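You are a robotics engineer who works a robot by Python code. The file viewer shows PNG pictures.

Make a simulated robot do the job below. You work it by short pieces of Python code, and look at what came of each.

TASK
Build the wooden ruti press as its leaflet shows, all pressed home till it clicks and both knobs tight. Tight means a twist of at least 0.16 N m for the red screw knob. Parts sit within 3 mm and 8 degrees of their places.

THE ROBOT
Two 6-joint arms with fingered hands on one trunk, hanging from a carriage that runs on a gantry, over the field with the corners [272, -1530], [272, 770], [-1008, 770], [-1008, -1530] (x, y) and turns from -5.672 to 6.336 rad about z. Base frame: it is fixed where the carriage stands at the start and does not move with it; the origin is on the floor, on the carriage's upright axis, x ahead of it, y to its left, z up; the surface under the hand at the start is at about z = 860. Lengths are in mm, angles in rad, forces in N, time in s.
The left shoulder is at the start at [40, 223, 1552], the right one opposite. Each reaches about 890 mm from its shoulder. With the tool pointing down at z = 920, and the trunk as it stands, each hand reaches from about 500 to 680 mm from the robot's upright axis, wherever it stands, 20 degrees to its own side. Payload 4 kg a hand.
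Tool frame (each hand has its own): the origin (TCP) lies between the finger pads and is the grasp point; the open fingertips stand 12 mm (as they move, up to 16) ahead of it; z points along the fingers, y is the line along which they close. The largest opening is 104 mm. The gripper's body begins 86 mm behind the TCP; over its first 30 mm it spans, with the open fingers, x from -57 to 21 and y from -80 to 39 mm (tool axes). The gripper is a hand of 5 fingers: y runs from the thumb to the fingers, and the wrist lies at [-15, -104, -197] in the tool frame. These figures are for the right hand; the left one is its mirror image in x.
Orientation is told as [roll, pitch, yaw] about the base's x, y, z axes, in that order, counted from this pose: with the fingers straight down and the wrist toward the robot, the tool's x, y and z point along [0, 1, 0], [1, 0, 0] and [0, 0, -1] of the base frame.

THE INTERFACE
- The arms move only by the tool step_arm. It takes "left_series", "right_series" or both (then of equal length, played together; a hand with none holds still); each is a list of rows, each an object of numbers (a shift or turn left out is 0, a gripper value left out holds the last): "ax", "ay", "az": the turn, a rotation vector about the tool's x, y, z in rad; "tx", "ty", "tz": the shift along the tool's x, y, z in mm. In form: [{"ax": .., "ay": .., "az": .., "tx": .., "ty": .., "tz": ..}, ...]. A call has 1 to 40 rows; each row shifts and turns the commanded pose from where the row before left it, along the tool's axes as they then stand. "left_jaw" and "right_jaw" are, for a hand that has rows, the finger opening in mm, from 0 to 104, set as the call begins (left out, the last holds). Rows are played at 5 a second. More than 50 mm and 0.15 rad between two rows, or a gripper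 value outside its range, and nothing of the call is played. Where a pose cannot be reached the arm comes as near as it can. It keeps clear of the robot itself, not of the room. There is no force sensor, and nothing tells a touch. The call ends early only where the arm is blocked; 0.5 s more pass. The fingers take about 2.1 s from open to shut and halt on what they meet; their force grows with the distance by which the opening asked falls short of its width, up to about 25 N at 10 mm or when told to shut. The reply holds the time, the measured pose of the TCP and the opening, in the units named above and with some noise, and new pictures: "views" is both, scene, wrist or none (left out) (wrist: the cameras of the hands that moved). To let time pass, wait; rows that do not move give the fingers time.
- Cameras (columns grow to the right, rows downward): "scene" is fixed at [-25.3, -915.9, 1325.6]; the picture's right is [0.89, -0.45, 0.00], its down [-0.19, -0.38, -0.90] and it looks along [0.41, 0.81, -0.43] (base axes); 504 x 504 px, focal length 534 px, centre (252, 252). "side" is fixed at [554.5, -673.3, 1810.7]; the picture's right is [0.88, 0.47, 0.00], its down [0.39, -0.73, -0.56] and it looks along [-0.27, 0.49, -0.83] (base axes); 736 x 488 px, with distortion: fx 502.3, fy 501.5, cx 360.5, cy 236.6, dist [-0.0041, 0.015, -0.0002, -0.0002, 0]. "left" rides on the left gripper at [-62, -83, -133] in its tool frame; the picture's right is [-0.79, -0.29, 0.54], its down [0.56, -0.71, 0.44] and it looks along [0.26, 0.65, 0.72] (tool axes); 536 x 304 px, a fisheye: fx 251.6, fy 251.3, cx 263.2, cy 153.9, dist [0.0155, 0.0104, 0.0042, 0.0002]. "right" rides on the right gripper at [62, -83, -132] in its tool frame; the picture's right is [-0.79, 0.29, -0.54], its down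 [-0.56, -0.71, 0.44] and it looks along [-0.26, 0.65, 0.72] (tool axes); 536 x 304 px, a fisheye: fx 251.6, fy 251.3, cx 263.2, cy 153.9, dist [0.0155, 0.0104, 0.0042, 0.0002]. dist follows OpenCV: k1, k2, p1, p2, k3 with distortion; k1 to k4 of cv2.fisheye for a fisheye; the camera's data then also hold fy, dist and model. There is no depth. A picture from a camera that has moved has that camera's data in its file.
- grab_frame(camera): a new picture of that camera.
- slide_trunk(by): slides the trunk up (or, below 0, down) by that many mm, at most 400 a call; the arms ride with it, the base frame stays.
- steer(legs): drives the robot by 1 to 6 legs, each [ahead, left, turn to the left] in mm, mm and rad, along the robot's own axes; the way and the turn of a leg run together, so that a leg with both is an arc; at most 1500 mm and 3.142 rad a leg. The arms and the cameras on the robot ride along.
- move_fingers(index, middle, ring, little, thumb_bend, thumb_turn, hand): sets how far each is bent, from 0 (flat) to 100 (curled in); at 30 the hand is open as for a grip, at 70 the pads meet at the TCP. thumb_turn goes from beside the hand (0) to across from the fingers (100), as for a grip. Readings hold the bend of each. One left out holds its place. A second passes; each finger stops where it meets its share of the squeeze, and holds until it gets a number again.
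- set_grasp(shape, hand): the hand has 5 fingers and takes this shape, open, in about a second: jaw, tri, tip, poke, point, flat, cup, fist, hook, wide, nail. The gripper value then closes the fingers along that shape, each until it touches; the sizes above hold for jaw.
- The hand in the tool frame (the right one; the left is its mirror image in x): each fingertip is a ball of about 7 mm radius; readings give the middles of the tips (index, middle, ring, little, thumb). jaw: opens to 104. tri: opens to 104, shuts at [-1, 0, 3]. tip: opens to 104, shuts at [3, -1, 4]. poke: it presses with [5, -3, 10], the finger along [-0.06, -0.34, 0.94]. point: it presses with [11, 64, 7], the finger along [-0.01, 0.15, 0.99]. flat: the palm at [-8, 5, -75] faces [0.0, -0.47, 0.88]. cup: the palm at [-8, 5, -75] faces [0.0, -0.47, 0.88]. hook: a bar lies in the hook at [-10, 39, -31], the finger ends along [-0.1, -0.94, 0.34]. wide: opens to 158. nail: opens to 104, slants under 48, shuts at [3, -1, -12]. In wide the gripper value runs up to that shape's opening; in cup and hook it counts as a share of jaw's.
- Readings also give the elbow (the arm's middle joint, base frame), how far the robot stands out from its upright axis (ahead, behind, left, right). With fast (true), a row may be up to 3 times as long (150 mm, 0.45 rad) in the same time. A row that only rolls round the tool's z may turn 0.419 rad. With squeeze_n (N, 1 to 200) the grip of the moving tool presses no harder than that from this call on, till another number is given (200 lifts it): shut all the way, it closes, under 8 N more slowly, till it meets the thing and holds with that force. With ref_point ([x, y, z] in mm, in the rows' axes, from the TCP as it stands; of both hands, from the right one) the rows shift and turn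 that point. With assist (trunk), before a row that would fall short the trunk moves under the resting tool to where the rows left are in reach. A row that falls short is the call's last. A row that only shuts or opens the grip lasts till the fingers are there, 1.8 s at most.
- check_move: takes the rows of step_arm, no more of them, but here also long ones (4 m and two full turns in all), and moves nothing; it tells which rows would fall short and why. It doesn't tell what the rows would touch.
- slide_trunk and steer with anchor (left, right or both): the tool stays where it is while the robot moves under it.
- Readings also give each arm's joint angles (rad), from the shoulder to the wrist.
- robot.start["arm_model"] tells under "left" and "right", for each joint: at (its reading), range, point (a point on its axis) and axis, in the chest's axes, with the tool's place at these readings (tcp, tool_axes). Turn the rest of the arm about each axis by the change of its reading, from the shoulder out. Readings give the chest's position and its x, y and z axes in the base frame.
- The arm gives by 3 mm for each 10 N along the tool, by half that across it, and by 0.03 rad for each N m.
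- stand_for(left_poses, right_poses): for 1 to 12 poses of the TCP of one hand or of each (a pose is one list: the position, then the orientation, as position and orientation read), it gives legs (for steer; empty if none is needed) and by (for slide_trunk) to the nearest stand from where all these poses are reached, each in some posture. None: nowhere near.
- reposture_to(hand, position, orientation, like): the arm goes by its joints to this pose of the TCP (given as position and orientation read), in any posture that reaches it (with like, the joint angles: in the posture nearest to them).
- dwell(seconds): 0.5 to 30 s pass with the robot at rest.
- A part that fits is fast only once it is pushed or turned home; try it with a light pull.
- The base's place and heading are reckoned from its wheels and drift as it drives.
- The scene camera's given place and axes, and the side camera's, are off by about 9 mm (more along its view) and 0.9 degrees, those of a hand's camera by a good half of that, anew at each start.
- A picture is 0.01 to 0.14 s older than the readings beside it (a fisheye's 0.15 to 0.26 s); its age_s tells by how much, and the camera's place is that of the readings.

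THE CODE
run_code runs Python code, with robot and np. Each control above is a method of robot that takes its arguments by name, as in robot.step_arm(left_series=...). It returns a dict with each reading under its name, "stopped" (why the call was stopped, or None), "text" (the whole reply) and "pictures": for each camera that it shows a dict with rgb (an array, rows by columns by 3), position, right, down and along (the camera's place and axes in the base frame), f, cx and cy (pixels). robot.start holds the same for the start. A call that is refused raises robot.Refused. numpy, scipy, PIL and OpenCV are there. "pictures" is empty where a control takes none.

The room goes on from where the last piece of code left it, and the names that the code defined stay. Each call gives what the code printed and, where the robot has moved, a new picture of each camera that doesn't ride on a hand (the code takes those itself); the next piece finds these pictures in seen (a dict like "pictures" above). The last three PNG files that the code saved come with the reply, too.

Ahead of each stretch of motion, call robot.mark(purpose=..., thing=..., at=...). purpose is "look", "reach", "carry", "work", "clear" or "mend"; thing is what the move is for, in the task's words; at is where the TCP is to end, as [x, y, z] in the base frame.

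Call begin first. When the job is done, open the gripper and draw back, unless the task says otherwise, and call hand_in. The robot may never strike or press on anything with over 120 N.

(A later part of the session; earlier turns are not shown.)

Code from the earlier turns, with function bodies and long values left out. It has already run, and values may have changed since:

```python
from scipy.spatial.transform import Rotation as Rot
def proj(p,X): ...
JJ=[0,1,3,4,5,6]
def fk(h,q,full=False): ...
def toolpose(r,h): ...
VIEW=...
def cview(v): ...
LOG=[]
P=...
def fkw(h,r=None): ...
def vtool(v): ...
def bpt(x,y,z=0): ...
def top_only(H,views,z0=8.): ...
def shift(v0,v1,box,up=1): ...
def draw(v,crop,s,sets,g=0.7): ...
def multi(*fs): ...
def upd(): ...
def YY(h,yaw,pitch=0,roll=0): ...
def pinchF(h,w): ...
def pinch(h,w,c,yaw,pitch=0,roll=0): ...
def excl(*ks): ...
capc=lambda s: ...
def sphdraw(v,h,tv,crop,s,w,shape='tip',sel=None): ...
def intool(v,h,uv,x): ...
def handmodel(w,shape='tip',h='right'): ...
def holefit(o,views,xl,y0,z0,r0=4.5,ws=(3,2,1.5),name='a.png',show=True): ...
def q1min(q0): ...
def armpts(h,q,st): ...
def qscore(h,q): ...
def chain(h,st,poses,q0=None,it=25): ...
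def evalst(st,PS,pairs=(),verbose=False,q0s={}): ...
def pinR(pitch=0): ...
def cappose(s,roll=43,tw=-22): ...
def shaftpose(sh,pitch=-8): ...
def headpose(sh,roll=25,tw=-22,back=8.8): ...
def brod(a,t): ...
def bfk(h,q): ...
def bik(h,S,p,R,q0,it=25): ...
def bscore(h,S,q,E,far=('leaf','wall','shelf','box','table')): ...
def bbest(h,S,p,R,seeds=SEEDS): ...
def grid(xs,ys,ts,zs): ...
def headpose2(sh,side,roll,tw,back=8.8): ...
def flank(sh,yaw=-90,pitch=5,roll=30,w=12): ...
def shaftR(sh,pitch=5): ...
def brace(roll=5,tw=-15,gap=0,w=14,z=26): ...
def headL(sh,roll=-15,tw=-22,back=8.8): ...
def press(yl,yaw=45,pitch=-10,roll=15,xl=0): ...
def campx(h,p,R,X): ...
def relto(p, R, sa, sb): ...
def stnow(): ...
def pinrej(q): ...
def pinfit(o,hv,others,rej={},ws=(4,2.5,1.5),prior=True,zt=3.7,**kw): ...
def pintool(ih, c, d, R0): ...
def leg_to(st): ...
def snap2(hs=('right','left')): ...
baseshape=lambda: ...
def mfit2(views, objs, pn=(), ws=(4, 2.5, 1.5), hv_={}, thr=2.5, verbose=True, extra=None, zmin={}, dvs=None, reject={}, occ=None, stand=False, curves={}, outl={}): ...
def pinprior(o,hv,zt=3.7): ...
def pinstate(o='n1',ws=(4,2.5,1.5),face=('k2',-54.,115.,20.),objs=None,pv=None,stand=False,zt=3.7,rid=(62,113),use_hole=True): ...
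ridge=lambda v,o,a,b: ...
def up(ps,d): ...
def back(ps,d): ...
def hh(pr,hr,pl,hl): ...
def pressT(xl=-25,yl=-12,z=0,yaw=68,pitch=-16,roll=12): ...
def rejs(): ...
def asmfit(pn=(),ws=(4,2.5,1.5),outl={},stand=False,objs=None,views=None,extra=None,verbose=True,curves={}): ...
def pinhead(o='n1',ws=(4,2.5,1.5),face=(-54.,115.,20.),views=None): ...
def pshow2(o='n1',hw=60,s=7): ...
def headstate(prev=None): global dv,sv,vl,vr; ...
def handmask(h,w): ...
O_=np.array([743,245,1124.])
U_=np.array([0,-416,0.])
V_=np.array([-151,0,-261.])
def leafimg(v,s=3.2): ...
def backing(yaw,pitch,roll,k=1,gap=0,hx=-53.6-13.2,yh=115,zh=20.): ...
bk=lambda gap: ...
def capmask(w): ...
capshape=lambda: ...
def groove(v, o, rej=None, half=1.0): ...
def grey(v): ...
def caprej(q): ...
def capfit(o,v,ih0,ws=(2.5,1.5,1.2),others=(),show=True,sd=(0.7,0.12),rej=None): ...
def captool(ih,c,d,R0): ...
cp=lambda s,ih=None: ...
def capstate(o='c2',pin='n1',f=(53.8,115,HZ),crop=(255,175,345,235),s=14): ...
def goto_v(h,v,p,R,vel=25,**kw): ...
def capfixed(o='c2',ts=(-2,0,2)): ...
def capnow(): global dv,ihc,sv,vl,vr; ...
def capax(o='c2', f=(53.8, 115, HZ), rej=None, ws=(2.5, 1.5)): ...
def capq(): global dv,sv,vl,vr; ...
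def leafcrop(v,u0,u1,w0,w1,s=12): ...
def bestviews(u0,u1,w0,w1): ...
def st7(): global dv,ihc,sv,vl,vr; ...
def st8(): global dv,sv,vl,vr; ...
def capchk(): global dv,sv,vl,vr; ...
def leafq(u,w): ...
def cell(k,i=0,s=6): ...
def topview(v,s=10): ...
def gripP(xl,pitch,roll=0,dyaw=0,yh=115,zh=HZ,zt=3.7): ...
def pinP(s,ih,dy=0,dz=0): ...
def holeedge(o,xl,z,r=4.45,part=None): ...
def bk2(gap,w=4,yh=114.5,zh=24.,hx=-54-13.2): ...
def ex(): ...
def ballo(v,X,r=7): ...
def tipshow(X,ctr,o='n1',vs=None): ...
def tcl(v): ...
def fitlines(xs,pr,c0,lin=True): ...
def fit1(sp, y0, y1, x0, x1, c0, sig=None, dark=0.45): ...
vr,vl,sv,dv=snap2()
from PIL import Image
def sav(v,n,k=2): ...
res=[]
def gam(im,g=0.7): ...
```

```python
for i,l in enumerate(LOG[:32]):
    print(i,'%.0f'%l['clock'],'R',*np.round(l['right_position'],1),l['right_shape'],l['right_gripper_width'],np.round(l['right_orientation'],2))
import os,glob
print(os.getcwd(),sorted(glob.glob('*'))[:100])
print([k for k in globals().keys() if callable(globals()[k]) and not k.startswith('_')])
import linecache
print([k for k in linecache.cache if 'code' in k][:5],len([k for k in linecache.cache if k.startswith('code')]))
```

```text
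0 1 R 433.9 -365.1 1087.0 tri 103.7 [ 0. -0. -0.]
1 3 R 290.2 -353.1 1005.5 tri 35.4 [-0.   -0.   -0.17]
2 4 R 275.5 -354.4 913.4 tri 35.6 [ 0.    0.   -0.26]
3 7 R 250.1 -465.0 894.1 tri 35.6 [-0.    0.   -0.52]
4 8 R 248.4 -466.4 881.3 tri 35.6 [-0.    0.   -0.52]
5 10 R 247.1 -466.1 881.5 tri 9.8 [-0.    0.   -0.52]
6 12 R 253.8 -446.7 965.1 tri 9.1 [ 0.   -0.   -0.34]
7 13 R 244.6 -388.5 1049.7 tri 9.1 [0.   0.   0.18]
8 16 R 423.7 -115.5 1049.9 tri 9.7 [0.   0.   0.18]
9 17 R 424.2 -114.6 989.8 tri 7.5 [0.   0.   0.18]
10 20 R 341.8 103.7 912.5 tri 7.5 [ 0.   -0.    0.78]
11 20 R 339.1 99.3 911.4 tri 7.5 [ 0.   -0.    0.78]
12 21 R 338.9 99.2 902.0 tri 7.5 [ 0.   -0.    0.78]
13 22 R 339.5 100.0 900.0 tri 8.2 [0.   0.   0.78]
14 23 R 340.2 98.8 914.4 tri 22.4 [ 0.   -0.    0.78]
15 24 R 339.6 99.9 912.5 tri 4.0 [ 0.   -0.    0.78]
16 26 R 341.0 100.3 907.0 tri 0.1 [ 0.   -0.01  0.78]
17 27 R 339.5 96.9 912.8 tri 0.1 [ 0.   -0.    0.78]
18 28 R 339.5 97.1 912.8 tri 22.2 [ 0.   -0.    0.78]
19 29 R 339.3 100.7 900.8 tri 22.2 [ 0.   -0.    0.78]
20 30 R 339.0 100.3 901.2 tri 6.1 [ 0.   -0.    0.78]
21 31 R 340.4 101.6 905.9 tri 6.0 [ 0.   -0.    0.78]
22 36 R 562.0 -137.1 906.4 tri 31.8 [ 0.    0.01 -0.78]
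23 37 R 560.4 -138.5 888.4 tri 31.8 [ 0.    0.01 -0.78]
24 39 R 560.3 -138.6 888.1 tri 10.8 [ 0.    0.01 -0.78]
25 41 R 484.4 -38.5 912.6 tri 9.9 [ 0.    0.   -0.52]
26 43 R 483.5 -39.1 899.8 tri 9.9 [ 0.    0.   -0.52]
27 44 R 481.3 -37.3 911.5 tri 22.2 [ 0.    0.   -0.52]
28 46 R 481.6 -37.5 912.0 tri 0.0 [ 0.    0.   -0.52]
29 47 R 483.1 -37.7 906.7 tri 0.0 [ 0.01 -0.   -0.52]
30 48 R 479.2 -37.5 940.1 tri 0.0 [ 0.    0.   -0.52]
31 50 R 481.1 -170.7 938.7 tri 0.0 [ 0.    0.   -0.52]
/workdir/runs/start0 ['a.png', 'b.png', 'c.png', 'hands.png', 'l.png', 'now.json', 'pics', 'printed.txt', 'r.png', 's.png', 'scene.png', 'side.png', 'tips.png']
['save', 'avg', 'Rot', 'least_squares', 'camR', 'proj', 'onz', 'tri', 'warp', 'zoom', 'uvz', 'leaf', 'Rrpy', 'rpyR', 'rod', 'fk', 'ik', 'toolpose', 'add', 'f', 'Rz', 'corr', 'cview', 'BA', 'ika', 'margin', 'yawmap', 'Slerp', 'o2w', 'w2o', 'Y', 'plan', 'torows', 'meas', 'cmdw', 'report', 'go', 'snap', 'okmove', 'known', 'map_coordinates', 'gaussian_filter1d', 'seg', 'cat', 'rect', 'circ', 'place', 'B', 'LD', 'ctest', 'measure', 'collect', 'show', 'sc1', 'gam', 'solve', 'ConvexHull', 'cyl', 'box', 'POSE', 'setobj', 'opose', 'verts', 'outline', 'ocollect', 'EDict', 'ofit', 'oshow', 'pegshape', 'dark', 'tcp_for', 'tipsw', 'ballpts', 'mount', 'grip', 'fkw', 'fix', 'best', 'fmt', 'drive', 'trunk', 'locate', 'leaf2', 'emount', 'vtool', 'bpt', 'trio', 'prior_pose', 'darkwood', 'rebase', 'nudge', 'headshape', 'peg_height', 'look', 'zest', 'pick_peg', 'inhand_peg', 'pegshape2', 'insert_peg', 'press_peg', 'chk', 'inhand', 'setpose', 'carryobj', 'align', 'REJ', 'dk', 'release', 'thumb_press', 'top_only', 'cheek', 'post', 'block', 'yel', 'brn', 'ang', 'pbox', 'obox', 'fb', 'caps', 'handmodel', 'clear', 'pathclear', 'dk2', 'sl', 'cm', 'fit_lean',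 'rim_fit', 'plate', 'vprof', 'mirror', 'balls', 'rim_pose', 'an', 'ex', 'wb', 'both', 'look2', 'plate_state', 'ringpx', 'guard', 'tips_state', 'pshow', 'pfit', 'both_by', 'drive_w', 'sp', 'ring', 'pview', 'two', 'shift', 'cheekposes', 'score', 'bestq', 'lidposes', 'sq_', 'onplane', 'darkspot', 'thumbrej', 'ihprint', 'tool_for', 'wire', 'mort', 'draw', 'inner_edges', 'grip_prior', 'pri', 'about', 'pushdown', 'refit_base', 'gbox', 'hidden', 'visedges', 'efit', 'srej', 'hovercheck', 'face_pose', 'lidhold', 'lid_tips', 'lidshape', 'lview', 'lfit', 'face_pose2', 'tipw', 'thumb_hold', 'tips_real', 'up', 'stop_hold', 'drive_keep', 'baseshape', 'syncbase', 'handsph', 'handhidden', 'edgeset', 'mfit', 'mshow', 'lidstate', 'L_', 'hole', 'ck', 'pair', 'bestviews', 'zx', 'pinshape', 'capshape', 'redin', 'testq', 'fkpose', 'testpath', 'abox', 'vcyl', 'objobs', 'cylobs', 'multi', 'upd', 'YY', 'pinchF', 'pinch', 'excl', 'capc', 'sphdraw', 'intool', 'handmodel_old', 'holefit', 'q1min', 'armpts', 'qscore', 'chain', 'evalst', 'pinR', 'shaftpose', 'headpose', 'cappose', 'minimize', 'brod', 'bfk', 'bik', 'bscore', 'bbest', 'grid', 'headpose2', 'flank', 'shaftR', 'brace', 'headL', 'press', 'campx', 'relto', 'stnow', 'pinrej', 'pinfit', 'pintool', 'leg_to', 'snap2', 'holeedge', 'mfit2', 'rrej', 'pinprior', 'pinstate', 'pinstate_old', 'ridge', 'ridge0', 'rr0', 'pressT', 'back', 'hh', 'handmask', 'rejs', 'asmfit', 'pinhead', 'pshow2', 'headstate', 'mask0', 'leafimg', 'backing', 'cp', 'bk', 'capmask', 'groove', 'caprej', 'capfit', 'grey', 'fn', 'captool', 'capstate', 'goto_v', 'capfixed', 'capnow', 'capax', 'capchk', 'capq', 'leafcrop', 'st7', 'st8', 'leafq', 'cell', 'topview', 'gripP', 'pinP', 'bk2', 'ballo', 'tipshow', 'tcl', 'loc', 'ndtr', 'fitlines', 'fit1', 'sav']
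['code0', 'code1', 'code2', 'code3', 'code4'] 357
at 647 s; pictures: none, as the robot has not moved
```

```python
ks=sorted([k for k in linecache.cache if k.startswith('code')],key=lambda k:int(k[4:]))
src={k:''.join(linecache.cache[k][2]) for k in ks}
np.set_printoptions(suppress=True,linewidth=200)
for i in (261,262,263,264,249,250,251,252,222,223,224,225):
    l=LOG[i]
    print(i,'L',l['left_position'],l['left_orientation'],l['left_joint angles'],l['left_fingertips'][0],l['chest position'])
    print(i,'R',l['right_position'],l['right_orientation'],l['right_joint angles'],l['right_fingertips'][1])
for i in (106,107,108,122,123,124,15,16,17,28,29,94,95):
    l=LOG[i]; print(i,'R',l['right_position'],l['right_orientation'],l['right_joint angles'],l['chest position'])
```

```text
261 L [494.4, 158.5, 904.4] [-0.789, -0.238, -1.278] [0.098, 0.072, 0.0, 0.916, 1.206, -1.499, -1.293] [-5.9, 9.0, 3.5] [223.0, 124.5, 1578.8]
261 R [323.6, 138.4, 906.2] [-0.435, -0.662, 1.345] [-0.565, -0.127, 0.0, 1.325, 1.548, -1.164, -2.714] [-10.1, 9.8, 3.7]
262 L [490.9, 157.4, 906.0] [-0.778, -0.239, -1.269] [0.059, 0.07, 0.0, 0.979, 1.208, -1.491, -1.272] [-5.7, 10.0, 4.2] [223.1, 124.9, 1578.8]
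262 R [324.6, 139.0, 906.7] [-0.426, -0.661, 1.352] [-0.56, -0.127, 0.0, 1.325, 1.534, -1.171, -2.698] [-10.3, 6.5, 1.9]
263 L [490.0, 157.3, 907.5] [-0.769, -0.24, -1.262] [0.042, 0.072, 0.0, 1.012, 1.211, -1.484, -1.264] [-5.7, 10.0, 4.2] [223.1, 124.7, 1578.8]
263 R [324.4, 138.9, 906.5] [-0.421, -0.662, 1.354] [-0.559, -0.127, 0.0, 1.325, 1.529, -1.175, -2.693] [-10.3, 6.5, 1.9]
264 L [491.9, 155.8, 904.4] [-0.788, -0.237, -1.275] [0.084, 0.07, 0.0, 0.935, 1.204, -1.497, -1.288] [-6.2, 8.1, 4.6] [223.0, 124.4, 1578.8]
264 R [319.4, 136.3, 906.0] [-0.435, -0.663, 1.347] [-0.569, -0.12, 0.0, 1.323, 1.555, -1.168, -2.719] [-9.3, 14.8, 7.6]
249 L [477.3, 154.9, 919.4] [-0.806, -0.23, -1.304] [0.012, 0.058, 0.0, 1.084, 1.18, -1.55, -1.208] [-7.0, 11.6, 3.8] [223.1, 124.5, 1578.8]
249 R [319.0, 139.0, 905.8] [-0.435, -0.66, 1.346] [-0.572, -0.127, 0.0, 1.325, 1.55, -1.166, -2.721] [-10.0, 10.4, 3.9]
250 L [478.0, 153.6, 919.1] [-0.806, -0.23, -1.304] [0.014, 0.056, 0.0, 1.08, 1.178, -1.55, -1.208] [-7.0, 11.6, 3.8] [223.0, 124.6, 1578.8]
250 R [323.0, 139.3, 905.8] [-0.434, -0.66, 1.346] [-0.565, -0.129, 0.0, 1.326, 1.545, -1.164, -2.712] [-10.2, 8.8, 3.6]
251 L [474.2, 154.9, 920.8] [-0.8, -0.233, -1.298] [-0.005, 0.058, 0.0, 1.11, 1.183, -1.543, -1.204] [-6.2, 11.6, 4.5] [223.0, 124.7, 1578.8]
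251 R [324.8, 138.4, 907.2] [-0.426, -0.662, 1.35] [-0.562, -0.131, 0.0, 1.328, 1.532, -1.169, -2.7] [-10.4, 9.3, 3.1]
252 L [474.8, 155.4, 918.5] [-0.808, -0.233, -1.3] [0.007, 0.058, 0.0, 1.086, 1.185, -1.55, -1.21] [-6.2, 11.6, 4.5] [223.0, 124.4, 1578.8]
252 R [322.1, 136.8, 906.6] [-0.435, -0.66, 1.346] [-0.567, -0.126, 0.0, 1.328, 1.546, -1.166, -2.71] [-10.2, 10.5, 5.2]
222 L [494.4, 159.6, 904.4] [-0.793, -0.238, -1.187] [0.035, 0.094, 0.0, 0.991, 1.274, -1.44, -1.25] [-6.4, 6.4, 2.7] [222.9, 124.5, 1579.3]
222 R [326.9, 143.6, 907.2] [-0.434, -0.66, 1.333] [-0.564, -0.145, 0.0, 1.325, 1.532, -1.159, -2.712] [-9.8, -1.9, 0.3]
223 L [489.8, 160.7, 905.6] [-0.781, -0.243, -1.179] [-0.01, 0.096, 0.0, 1.054, 1.281, -1.426, -1.236] [-5.8, 12.4, 5.0] [224.1, 123.8, 1579.6]
223 R [326.8, 145.5, 907.5] [-0.422, -0.662, 1.334] [-0.562, -0.147, 0.0, 1.326, 1.52, -1.161, -2.697] [-9.9, -3.3, -0.9]
224 L [487.8, 158.7, 904.1] [-0.781, -0.243, -1.181] [-0.009, 0.094, 0.0, 1.049, 1.279, -1.426, -1.239] [-5.6, 8.7, 4.4] [224.2, 123.6, 1579.6]
224 R [327.5, 145.9, 907.6] [-0.423, -0.664, 1.332] [-0.565, -0.147, 0.0, 1.33, 1.522, -1.161, -2.698] [-9.9, -3.3, -0.9]
225 L [487.5, 158.4, 904.1] [-0.781, -0.243, -1.181] [-0.009, 0.094, 0.0, 1.051, 1.279, -1.426, -1.239] [-5.6, 8.7, 4.4] [224.4, 123.7, 1579.6]
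225 R [327.2, 145.7, 907.4] [-0.423, -0.662, 1.334] [-0.567, -0.145, 0.0, 1.328, 1.525, -1.161, -2.702] [-9.9, -3.3, -0.9]
106 R [458.9, 147.0, 933.5] [0.148, -0.033, 0.004] [-0.321, -0.106, 0.0, 1.48, 0.141, -0.489, -0.133] [123.0, 344.0, 1621.8]
107 R [460.4, 144.9, 913.0] [0.149, -0.039, 0.004] [-0.286, -0.098, 0.0, 1.381, 0.171, -0.417, -0.154] [123.0, 343.9, 1621.8]
108 R [459.6, 145.3, 908.9] [0.148, -0.043, 0.003] [-0.279, -0.094, 0.0, 1.361, 0.178, -0.403, -0.159] [122.8, 343.9, 1622.0]
122 R [364.8, 149.4, 932.2] [0.135, -0.024, -0.006] [-0.552, -0.143, 0.0, 1.609, 0.141, -0.398, -0.182] [121.2, 339.2, 1622.3]
123 R [366.5, 147.8, 911.5] [0.128, -0.03, -0.01] [-0.508, -0.133, 0.0, 1.504, 0.155, -0.33, -0.187] [121.3, 339.2, 1622.4]
124 R [364.7, 147.8, 913.0] [0.129, -0.023, -0.007] [-0.515, -0.134, 0.0, 1.517, 0.148, -0.344, -0.182] [121.2, 339.1, 1622.0]
15 R [339.6, 99.9, 912.5] [0.001, -0.005, 0.782] [-0.815, -0.084, 0.0, 2.182, 0.51, -0.976, -1.058] [177.5, 273.2, 1492.5]
16 R [341.0, 100.3, 907.0] [0.004, -0.008, 0.782] [-0.806, -0.075, 0.0, 2.159, 0.525, -0.958, -1.061] [177.1, 273.0, 1492.7]
17 R [339.5, 96.9, 912.8] [0.002, -0.005, 0.784] [-0.817, -0.075, 0.0, 2.185, 0.515, -0.974, -1.052] [177.5, 273.1, 1492.4]
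28 R [481.6, -37.5, 912.0] [0.005, 0.003, -0.517] [-0.494, -0.017, 0.0, 1.868, -0.422, -0.838, 0.712] [177.5, 273.2, 1492.5]
29 R [483.1, -37.7, 906.7] [0.009, -0.001, -0.521] [-0.487, -0.016, 0.0, 1.843, -0.428, -0.815, 0.726] [177.3, 272.8, 1492.8]
94 R [416.9, -53.8, 897.7] [0.522, 0.048, -0.006] [0.12, -0.131, 0.0, 0.918, 0.667, -0.485, -0.339] [-22.8, 31.4, 1622.5]
95 R [421.7, -28.3, 905.6] [0.531, 0.049, 0.007] [0.133, -0.171, 0.0, 0.908, 0.613, -0.485, -0.312] [-23.4, 30.7, 1622.9]
at 647 s; pictures: none, as the robot has not moved
```

```python
print(JJ)
def jac(h,l):
    p,R,axs,pts=fk(h,np.array(l[h+'_joint angles']),True); A=np.array(l['chest axes']).T
    Jv=np.array([np.cross(a,p-q) for a,q in zip(axs,pts)]).T; return np.vstack([A@Jv,A@axs.T])
for i in (261,262,263,264,28,29):
    l=LOG[i]
    for h in ('left','right'): print(i,h,(fkw(h,l)[0]-l[h+'_position']).round(1))
for h in ('left','right'): print(jac(h,LOG[263]).round(2))
print(jac('right',LOG[29]).round(2)); print(jac('right',LOG[0]).round(2))
```

```text
[0, 1, 3, 4, 5, 6]
261 left [ 1.2 -0.1 -0.9]
261 right [ 0.4 -0.3 -0.8]
262 left [-0.1  0.3 -0.6]
262 right [-0.5 -0.3 -1.9]
263 left [ 1.6  0.4 -0.7]
263 right [-0.9 -0.2 -1.7]
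264 left [ 0.4  2.  -1. ]
264 right [ 0.3 -0.3 -1.2]
28 left [-0.4 -0.9  0.3]
28 right [ 0.7 -1.3 -0. ]
29 left [-0.3 -1.   1. ]
29 right [ 1.5 -1.3  0.3]
[[ 652.29  168.5   306.59   42.7   186.87  -16.93]
 [-161.4   659.13  -87.29 -190.03  -42.9    -9.82]
 [ 212.71 -126.38  167.21  140.13 -111.37   32.98]
 [  -0.24    0.97   -0.24   -0.85    0.35    0.31]
 [  -0.97   -0.24   -0.97    0.17   -0.51    0.86]
 [  -0.      0.04   -0.07    0.49    0.79    0.41]]
[[ 654.3  -264.43  366.21  156.47  102.1   -32.24]
 [-161.86 -493.62 -139.31   38.86 -130.24   20.66]
 [  54.05 -221.03  193.12  140.91 -147.77    2.54]
 [  -0.24   -0.82   -0.3     0.68   -0.68    0.52]
 [  -0.97    0.2    -0.95   -0.14    0.25    0.83]
 [  -0.      0.53   -0.11   -0.72   -0.69   -0.2 ]]
[[ 585.95   44.55  266.41  -20.36  194.83   27.86]
 [   3.53 -393.28   -5.9   145.93   56.25   24.66]
 [ 265.46   80.01  400.38  -92.44   87.91    9.43]
 [   0.01   -0.88   -0.      0.98    0.09    0.53]
 [  -1.     -0.     -1.      0.     -0.92   -0.29]
 [   0.      0.47   -0.01   -0.21    0.39   -0.8 ]]
[[ 464.41   24.85  138.31  -21.63  192.42   12.03]
 [   0.   -388.93  174.37  208.23   40.52   35.32]
 [ 392.89  140.59  382.96  -63.95  104.55    8.99]
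 [   0.     -0.98    0.07    0.96    0.15    0.6 ]
 [  -1.      0.     -0.92    0.17   -0.98   -0.  ]
 [   0.      0.17    0.39    0.22    0.11   -0.8 ]]
at 647 s; pictures: none, as the robot has not moved
```

```python
def defl(h,i0,i1,dc,Fdir):
    l0,l1=LOG[i0],LOG[i1]; p0,R0=toolpose(l0,h); p1,R1=toolpose(l1,h)
    dx=np.r_[p1-p0-dc,Rot.from_matrix(R1@R0.T).as_rotvec()]; J=jac(h,l1); dq=np.linalg.solve(J,dx); tau=J[:3].T@Fdir/1000
    print(h,i1,'dx',dx[:3].round(1),np.degrees(dx[3:]).round(2),'\n   dq',dq.round(4),'\n   tau/N',tau.round(3),'\n   ratio',(dq/tau).round(3)); return dx,J
defl('left',261,262,np.array([-14.5,-1.4,0.2]),np.array([1.,0,0]))
defl('left',261,263,np.array([-20.5,-1.5,0.2]),np.array([1.,0,0]))
defl('right',261,262,np.array([9,-1.4,-1]),np.array([-1.,0,0]))
defl('right',261,263,np.array([15.5,-1.4,-1]),np.array([-1.,0,0]))
defl('right',28,29,np.array([0,0,-16.]),np.array([0,0,1.]))
defl('right',15,16,np.array([0,0,-16.]),np.array([0,0,1.]));
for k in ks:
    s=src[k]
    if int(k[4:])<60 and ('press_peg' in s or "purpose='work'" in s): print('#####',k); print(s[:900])
```

```text
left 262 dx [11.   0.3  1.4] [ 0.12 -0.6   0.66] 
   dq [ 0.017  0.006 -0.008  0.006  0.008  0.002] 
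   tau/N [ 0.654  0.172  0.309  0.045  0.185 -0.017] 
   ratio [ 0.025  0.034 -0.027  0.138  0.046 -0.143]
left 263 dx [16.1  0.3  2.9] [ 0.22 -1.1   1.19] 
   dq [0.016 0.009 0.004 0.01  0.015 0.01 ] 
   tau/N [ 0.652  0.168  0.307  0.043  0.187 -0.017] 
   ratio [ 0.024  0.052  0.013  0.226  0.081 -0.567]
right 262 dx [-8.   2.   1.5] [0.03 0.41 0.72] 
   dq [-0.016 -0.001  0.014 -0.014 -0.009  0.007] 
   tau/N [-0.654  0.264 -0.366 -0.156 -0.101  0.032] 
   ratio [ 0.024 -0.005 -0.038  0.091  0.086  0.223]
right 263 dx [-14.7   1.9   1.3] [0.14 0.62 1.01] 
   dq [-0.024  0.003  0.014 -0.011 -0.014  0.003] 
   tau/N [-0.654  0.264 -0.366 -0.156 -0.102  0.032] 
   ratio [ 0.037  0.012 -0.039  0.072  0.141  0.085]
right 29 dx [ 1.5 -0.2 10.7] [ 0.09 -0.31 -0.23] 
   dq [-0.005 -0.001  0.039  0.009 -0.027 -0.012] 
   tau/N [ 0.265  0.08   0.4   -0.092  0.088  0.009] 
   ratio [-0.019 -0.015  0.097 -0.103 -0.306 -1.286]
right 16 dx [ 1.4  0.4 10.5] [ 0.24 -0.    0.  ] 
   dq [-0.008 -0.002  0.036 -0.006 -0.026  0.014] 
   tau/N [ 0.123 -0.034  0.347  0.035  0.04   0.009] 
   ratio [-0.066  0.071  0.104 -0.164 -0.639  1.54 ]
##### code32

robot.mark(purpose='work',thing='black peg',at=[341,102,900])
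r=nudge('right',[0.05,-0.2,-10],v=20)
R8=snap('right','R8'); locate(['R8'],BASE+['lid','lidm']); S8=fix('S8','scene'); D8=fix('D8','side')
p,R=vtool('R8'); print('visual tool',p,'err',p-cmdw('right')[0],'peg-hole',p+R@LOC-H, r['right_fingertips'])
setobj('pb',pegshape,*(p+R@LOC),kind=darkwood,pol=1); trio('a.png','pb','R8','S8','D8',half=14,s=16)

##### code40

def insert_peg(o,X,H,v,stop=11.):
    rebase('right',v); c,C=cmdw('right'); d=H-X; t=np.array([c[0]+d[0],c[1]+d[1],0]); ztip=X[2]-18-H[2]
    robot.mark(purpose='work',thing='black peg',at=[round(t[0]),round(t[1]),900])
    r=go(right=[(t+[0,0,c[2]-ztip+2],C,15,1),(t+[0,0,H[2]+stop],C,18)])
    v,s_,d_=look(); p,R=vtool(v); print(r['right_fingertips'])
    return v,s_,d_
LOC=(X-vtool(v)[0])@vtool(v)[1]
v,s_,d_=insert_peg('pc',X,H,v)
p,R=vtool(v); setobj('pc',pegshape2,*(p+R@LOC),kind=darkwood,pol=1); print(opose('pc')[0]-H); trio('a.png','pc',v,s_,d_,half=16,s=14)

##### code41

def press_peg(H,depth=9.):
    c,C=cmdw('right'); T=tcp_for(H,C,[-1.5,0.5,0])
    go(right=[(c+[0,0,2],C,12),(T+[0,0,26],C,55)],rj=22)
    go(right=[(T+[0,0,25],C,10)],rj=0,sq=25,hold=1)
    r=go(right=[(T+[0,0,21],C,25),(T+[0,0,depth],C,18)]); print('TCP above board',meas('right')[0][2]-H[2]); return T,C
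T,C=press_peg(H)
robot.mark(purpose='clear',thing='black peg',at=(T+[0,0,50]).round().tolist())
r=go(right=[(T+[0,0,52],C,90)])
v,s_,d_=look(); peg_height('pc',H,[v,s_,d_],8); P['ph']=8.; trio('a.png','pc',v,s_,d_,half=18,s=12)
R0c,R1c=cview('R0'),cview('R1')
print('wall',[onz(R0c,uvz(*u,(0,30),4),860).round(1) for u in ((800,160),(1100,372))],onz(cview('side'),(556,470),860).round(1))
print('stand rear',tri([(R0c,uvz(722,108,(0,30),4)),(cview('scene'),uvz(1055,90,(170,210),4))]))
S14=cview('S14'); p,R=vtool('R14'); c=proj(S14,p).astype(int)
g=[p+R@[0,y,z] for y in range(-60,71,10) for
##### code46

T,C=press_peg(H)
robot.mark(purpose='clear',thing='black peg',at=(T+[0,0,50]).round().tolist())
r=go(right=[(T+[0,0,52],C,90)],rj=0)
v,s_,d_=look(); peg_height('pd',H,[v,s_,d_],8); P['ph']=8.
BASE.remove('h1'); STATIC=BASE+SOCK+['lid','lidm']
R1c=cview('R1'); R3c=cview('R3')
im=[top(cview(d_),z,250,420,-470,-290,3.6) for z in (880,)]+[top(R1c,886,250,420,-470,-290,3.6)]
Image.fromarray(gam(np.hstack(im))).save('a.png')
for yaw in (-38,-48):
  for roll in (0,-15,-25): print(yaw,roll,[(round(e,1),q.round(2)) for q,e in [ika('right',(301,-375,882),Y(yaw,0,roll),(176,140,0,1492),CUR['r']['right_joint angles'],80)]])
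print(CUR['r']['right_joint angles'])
at 647 s; pictures: none, as the robot has not moved
```

```python
print('b before/after/later',top_only(bpt(-70,70),['S10','S12','S17','S21','S39']))
print('c',top_only(bpt(70,-70),['S17','S21','S39','S40']))
print('d',top_only(bpt(-70,-70),['S39','S40','S41','S53']))
print('a',top_only(bpt(70,70),['S52','S53','S54','S55']))
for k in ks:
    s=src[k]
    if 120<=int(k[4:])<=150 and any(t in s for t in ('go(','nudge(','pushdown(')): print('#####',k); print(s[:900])
```

```text
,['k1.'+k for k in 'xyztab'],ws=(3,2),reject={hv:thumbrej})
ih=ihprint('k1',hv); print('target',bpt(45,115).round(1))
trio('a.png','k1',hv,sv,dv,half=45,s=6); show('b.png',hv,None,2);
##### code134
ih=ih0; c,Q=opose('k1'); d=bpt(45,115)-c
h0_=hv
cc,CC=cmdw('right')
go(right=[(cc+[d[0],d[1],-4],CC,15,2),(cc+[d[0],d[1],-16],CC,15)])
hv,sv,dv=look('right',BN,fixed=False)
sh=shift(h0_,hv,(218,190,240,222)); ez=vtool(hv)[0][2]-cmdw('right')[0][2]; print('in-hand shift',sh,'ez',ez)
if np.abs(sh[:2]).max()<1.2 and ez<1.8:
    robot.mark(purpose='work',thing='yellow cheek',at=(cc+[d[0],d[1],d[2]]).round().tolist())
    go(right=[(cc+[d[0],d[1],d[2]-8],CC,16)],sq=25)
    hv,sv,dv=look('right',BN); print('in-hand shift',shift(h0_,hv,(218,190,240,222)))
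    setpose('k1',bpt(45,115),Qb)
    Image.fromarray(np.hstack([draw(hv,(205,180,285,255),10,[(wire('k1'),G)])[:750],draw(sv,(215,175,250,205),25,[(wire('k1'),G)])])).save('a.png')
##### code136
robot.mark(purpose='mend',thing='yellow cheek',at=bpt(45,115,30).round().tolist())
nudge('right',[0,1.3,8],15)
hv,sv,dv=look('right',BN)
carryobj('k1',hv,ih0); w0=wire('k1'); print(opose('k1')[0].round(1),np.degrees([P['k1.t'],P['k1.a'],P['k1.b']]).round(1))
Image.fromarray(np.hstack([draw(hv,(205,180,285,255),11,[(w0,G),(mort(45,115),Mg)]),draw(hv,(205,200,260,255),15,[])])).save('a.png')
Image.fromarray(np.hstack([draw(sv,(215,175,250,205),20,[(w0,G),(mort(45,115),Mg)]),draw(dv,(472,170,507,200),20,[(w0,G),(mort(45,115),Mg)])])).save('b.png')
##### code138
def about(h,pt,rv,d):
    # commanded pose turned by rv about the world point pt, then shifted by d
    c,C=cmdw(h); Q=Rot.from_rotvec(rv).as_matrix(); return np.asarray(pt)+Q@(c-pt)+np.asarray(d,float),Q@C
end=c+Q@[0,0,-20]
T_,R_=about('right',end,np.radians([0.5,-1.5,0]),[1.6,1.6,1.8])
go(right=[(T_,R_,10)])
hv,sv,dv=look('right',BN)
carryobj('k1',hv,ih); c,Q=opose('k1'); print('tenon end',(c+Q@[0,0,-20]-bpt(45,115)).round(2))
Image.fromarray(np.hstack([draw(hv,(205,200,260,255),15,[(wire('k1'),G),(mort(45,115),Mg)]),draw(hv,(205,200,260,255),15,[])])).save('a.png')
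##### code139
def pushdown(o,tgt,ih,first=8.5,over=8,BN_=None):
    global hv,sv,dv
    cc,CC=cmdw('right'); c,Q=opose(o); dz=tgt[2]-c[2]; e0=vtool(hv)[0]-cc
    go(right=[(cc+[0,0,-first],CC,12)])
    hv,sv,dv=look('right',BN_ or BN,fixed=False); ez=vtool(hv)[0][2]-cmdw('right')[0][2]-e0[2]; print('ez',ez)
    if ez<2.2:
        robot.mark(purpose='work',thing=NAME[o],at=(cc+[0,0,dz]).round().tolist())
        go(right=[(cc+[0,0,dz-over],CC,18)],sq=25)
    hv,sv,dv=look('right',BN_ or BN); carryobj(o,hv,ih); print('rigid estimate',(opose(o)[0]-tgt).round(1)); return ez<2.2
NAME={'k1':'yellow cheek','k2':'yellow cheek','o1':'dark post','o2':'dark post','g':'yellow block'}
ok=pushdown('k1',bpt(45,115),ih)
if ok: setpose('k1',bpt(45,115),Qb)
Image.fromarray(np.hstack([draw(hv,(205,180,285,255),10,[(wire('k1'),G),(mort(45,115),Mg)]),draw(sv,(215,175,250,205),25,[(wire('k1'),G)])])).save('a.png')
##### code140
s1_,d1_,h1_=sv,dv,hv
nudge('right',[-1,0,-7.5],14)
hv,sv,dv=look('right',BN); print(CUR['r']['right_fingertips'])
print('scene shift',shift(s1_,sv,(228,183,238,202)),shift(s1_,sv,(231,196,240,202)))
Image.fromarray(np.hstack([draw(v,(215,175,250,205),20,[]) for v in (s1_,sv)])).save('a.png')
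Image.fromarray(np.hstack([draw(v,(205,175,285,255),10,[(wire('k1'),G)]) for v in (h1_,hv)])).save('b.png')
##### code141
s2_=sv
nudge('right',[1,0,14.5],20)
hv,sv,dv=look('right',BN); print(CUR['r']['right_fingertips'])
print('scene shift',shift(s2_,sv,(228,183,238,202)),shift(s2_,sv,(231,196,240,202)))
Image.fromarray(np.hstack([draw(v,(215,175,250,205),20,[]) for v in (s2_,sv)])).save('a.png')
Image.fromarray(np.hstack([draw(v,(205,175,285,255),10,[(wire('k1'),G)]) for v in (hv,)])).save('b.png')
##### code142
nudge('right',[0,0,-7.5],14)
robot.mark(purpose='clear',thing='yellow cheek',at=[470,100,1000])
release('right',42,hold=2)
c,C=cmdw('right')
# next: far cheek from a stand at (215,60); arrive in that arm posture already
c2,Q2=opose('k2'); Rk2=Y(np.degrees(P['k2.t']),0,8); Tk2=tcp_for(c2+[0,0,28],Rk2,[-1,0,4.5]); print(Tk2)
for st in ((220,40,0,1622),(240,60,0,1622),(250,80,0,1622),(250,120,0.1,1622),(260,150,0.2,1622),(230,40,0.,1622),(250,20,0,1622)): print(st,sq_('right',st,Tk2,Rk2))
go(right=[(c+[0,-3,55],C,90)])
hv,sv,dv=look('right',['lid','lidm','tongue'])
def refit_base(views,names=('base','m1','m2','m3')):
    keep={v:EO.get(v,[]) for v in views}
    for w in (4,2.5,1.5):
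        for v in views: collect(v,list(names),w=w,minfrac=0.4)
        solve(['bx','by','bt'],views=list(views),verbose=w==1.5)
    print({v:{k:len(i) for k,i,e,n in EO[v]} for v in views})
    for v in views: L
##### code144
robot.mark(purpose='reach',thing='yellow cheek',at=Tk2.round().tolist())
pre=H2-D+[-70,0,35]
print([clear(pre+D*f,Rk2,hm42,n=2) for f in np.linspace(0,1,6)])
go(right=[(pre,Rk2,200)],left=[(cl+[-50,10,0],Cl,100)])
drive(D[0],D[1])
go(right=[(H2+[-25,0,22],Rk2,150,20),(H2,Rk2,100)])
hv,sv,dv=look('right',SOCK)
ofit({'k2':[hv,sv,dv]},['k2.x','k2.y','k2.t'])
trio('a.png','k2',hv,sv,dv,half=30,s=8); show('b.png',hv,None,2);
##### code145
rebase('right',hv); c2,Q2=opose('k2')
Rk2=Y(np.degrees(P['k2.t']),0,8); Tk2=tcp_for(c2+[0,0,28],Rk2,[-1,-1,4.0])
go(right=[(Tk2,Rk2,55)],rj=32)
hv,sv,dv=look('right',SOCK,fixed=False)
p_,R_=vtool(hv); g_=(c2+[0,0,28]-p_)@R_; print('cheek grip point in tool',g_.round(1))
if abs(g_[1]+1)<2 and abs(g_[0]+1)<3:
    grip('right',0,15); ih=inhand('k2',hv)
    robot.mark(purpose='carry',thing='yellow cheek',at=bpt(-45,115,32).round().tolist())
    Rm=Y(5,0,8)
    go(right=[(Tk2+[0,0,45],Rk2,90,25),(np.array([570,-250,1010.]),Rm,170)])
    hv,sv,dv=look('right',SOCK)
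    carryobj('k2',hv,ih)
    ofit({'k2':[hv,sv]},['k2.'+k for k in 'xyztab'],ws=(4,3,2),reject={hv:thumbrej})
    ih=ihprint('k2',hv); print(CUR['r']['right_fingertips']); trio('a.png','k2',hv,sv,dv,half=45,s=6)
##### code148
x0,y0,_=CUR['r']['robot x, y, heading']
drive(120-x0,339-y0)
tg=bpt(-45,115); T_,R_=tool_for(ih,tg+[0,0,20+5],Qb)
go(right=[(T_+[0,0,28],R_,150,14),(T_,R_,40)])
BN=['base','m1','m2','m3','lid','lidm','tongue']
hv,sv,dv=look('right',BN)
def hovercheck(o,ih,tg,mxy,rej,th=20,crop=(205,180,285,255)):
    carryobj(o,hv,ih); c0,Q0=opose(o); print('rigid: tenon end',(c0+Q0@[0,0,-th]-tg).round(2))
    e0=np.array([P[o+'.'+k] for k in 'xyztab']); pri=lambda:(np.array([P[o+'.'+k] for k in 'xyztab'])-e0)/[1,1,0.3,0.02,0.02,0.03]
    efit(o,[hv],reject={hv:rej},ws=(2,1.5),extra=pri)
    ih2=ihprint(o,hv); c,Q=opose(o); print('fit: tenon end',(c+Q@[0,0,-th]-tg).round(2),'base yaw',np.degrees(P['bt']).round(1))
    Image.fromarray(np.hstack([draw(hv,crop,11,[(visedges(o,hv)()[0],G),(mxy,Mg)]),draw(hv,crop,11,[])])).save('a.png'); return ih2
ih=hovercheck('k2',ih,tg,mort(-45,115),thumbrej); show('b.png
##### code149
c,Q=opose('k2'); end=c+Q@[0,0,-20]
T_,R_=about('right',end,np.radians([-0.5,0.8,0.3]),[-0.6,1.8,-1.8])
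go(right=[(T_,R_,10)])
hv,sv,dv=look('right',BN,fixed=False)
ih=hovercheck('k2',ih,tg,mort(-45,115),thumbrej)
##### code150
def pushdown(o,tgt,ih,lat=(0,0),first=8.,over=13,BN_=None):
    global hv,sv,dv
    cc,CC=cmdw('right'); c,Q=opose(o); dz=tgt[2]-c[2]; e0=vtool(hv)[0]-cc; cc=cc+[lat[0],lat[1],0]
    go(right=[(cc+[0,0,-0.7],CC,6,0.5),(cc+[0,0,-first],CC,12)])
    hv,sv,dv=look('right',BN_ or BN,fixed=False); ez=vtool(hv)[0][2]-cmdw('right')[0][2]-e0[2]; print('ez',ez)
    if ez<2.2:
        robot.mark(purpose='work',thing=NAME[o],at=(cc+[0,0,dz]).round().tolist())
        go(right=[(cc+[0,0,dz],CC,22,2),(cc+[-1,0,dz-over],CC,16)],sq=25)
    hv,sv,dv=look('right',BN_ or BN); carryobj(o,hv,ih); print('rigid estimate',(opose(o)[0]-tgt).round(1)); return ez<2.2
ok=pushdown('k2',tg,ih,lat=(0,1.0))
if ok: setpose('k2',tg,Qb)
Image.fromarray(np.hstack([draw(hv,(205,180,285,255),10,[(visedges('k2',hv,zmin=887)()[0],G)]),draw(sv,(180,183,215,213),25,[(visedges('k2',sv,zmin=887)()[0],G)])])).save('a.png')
at 647 s; pictures: none, as the robot has not moved
```

```python
for nm,xy in (('b',(-70,70)),('c',(70,-70)),('d',(-70,-70)),('a',(70,70))):
    vs=[v for v in VIEW if v[0]=='S' and v[1:].isdigit() and 8<=int(v[1:])<=60]
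    print(nm,[(v,z) for v,z in zip(vs,top_only(bpt(*xy),vs)) if z==z])
print(src['code151'][:1200])
```

```text
b [('S8', 4.58), ('S9', 5.25), ('S10', 8.57), ('S12', 8.01), ('S13', 4.39), ('S14', 7.89), ('S15', 7.89), ('S16', 7.84), ('S17', 7.89), ('S18', 7.85), ('S19', 7.87), ('S20', 7.89), ('S21', 7.9), ('S22', 7.89), ('S23', 7.88), ('S24', 7.9), ('S25', 12.73), ('S26', 12.7), ('S27', 7.93), ('S28', 7.92), ('S29', 7.9), ('S33', 7.89), ('S37', 7.9), ('S38', 7.9), ('S39', 7.94), ('S40', 7.89), ('S44', 0.91), ('S45', 7.9), ('S46', 7.92), ('S47', 7.91), ('S48', 7.92), ('S49', 7.91), ('S50', 7.92), ('S51', 7.92), ('S52', 7.94), ('S53', 7.95), ('S54', 7.89), ('S55', 7.83), ('S57', 7.81), ('S59', 7.83)]
c [('S16', 6.06), ('S17', 6.58), ('S18', 6.62), ('S19', 6.57), ('S20', 6.53), ('S21', 6.59), ('S22', 6.57), ('S23', 6.58), ('S24', 6.57), ('S25', 6.56), ('S26', 6.55), ('S27', 6.55), ('S28', 6.55), ('S29', 6.56), ('S30', 6.57), ('S31', 6.55), ('S32', 6.58), ('S33', 6.56), ('S34', 6.59), ('S35', 6.58), ('S36', 6.54), ('S37', 6.58), ('S38', 6.56), ('S39', 6.55), ('S40', 6.56), ('S41', 7.17), ('S42', 6.56), ('S43', 6.59), ('S44', 5.84), ('S45', 6.57), ('S46', 6.54), ('S47', 6.58), ('S48', 6.53), ('S49', 6.51), ('S50', 6.57), ('S51', 6.57), ('S52', 6.6), ('S53', 6.6), ('S54', 6.55), ('S55', 6.62), ('S57', 6.57), ('S59', 6.59)]
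d [('S19', 11.35), ('S20', 5.2), ('S21', 9.88), ('S22', 9.86), ('S23', 9.82), ('S24', 9.32), ('S27', 12.1), ('S30', 9.55), ('S31', 11.36), ('S32', 11.35), ('S33', 11.66), ('S34', 12.15), ('S35', 10.25), ('S36', 9.88), ('S37', 6.35), ('S38', 4.9), ('S39', 9.2), ('S40', 7.36), ('S41', 7.39), ('S42', 7.37), ('S43', 7.39), ('S44', 7.36), ('S45', 7.39), ('S46', 7.37), ('S47', 7.36), ('S48', 7.38), ('S49', 7.39), ('S50', 7.35), ('S51', 7.36), ('S52', 7.35), ('S53', 7.39), ('S54', 7.37), ('S55', 7.32), ('S57', 7.34), ('S59', 7.33)]
a [('S27', 6.5), ('S40', 4.41), ('S44', 11.14), ('S45', 3.04), ('S46', 12.47), ('S47', 12.49), ('S48', 7.19), ('S49', 4.34), ('S51', 9.78), ('S52', 11.82), ('S53', 7.37), ('S54', 7.2), ('S55', 7.23), ('S57', 7.25), ('S59', 7.26)]
s2_,h2_=sv,hv
ez=vtool(hv)[0][2]-cmdw('right')[0][2]
nudge('right',[2,0,ez+4.3],18)
hv,sv,dv=look('right',['lid','lidm','tongue'])
print('cheek shift',shift(s2_,sv,(193,190,203,197)),shift(s2_,sv,(193,202,204,208)),'peg',shift(s2_,sv,(186,208,198,216)))
Image.fromarray(np.hstack([draw(v,(180,183,215,218),22,[]) for v in (s2_,sv)])).save('a.png')
Image.fromarray(np.hstack([draw(v,(205,175,285,255),10,[(visedges('k2',v,zmin=887)()[0],G)]) for v in (h2_,hv)])).save('b.png')
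at 647 s; pictures: none, as the robot has not moved
```

```python
vs=[v for v in VIEW if v[0]=='S' and v[1:].isdigit() and 76<=int(v[1:])<=100]
print(vs)
for v in [v for v in VIEW if v[0]=='R' and v[1:].isdigit() and 76<=int(v[1:])<=100]: print(v,vtool(v)[0].round(1),end='; ')
```

```text
['S77', 'S78', 'S79', 'S80', 'S81', 'S82', 'S83', 'S85', 'S86', 'S87', 'S88', 'S89', 'S91', 'S92', 'S95', 'S96', 'S97', 'S99']
R77 [ 391.9 -425.8  983.2]; R78 [ 391.7 -423.3  918.9]; R79 [ 392.2 -427.2 1030.4]; R80 [458.8 146.7 945.4]; R81 [461.5 145.4 935.6]; R82 [459.  145.1 936.8]; R83 [459.4 146.1 940.4]; R84 [459.4 146.8 932.9]; R85 [460.3 146.6 912.7]; R86 [460.5 146.2 909.2]; R87 [456.3 147.7 912.2]; R88 [459.7 143.7 964. ]; R89 [ 651.2 -299.8  977.8]; R90 [ 648.8 -297.   910.3]; R91 [ 568.2 -249.6 1009.5]; R92 [366.1 145.5 941.7]; R93 [366.  146.9 939.9]; R94 [365.1 149.2 932.8]; R95 [368.1 148.3 911.1]; R96 [367.7 147.7 912.2]; R97 [516.9 173.4 899.2]; R99 [516.4 182.  912.6];
at 647 s; pictures: none, as the robot has not moved
```

```python
for a,b in (('S85','S86'),('S86','S87'),('S86','S88'),('S85','S88')): print(a,b,shift(a,b,(228,183,238,202)),shift(a,b,(231,196,240,202)))
Image.fromarray(np.hstack([draw(v,(218,178,248,208),13,[]) for v in ('S85','S86','S87','S88')])).save('a.png')
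Image.fromarray(np.hstack([draw(v,(182,183,212,218),13,[]) for v in ('S92','S95','S96','S97')])).save('b.png')
print(np.linalg.norm(proj(cview('S85'),bpt(45,115,1))-proj(cview('S85'),bpt(45,115,0))))
```

```text
S85 S86 [0.14 0.02 0.91 6.96] [0.07 0.02 1.05 0.14]
S86 S87 [-0.51 -0.12  0.88  2.57] [ 0.05 -0.87  0.94 -4.03]
S86 S88 [-0.14  0.29  0.69  3.49] [-0.22  0.09  0.74  2.67]
S85 S88 [0.   0.14 0.74 0.75] [-0.11  0.03  0.82  0.72]
0.4039145608463821
at 647 s; pictures: a.png, b.png
```

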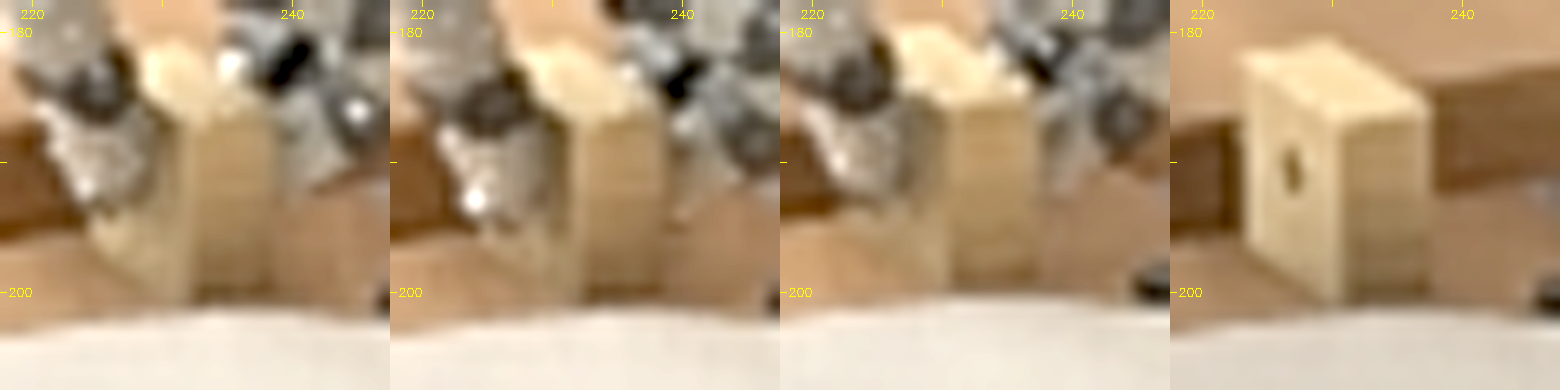

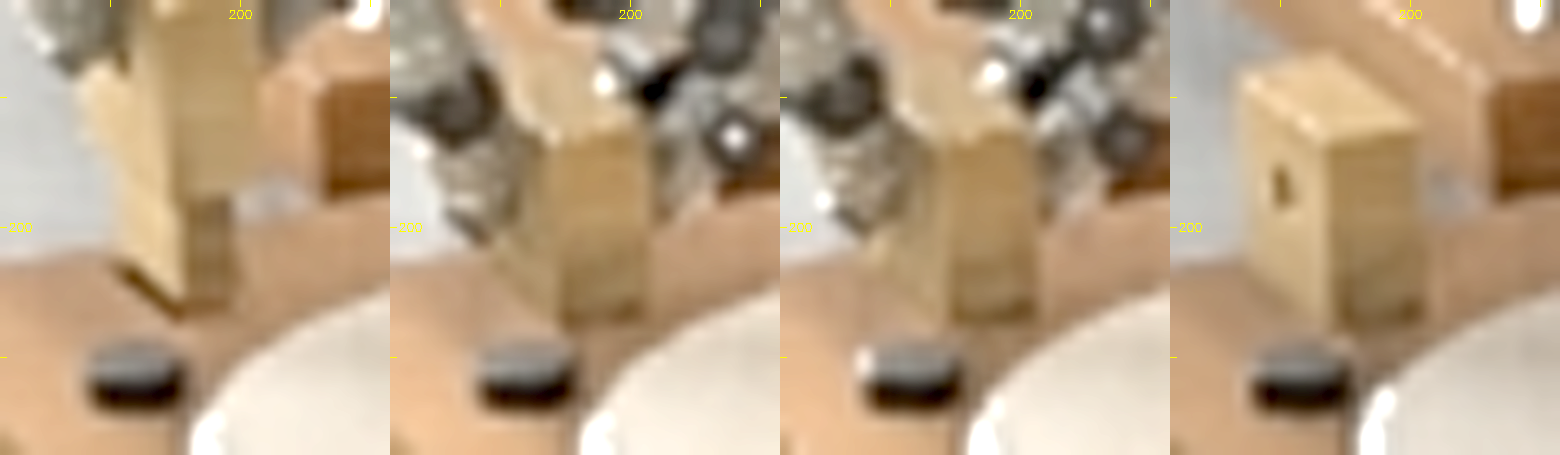

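```python
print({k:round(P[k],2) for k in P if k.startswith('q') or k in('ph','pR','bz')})
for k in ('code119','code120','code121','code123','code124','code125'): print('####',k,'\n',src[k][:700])
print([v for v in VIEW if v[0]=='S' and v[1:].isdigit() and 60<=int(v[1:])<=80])
Image.fromarray(np.vstack([np.hstack([draw(v,(200,196,300,242),7,[]) for v in vs]) for vs in (('S73','S75'),('S77','S79'))])).save('a.png') if all(v in VIEW for v in ('S73','S75','S77','S79')) else None
```

```text
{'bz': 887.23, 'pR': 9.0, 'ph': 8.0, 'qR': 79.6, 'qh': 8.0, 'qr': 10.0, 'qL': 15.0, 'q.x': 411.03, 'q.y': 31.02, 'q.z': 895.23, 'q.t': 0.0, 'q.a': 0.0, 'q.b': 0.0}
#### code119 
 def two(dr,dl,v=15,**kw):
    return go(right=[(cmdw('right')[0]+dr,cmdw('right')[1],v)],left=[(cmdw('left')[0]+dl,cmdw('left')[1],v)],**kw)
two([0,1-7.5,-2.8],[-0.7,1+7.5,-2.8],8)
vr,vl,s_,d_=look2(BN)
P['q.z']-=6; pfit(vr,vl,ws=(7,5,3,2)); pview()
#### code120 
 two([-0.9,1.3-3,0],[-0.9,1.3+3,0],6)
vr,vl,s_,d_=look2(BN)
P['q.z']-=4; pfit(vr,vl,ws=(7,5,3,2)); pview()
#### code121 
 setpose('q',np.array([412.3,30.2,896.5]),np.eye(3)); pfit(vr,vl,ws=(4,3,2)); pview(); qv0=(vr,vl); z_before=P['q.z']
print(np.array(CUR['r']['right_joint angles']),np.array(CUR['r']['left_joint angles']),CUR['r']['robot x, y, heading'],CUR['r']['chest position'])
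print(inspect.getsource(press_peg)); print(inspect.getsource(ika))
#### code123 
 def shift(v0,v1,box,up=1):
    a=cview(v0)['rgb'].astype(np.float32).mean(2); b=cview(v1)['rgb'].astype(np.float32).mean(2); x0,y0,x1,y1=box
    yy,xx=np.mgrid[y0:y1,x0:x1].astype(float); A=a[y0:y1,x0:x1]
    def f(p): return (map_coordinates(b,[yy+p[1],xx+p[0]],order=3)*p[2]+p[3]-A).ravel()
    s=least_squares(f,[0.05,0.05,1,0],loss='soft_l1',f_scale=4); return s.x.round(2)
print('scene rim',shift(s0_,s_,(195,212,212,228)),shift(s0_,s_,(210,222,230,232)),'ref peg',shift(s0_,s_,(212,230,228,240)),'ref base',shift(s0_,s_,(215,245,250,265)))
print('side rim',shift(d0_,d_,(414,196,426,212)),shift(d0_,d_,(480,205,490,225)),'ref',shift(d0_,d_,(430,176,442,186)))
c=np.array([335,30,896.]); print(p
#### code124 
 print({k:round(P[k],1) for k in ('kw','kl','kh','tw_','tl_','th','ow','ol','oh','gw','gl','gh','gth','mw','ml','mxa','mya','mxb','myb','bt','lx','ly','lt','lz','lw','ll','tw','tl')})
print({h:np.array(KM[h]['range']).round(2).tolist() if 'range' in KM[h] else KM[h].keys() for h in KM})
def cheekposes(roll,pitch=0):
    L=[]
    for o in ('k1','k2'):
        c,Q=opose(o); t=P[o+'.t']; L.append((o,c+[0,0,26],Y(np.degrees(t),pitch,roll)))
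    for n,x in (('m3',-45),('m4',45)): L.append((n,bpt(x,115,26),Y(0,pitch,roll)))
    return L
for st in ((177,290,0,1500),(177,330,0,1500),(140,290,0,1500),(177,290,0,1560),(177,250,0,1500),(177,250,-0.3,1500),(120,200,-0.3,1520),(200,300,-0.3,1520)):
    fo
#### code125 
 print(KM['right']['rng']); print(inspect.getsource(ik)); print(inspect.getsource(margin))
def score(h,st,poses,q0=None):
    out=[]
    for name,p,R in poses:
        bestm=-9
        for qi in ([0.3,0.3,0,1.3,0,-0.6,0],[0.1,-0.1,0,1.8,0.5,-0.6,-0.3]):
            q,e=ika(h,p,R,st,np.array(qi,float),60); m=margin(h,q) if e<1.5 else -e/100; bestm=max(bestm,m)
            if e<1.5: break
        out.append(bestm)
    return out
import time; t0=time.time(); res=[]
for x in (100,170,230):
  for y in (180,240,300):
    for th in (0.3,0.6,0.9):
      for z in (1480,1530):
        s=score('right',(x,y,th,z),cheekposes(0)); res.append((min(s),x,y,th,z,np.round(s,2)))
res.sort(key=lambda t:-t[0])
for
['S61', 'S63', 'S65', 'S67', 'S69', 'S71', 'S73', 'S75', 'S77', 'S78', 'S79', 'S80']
at 647 s; pictures: a.png
```

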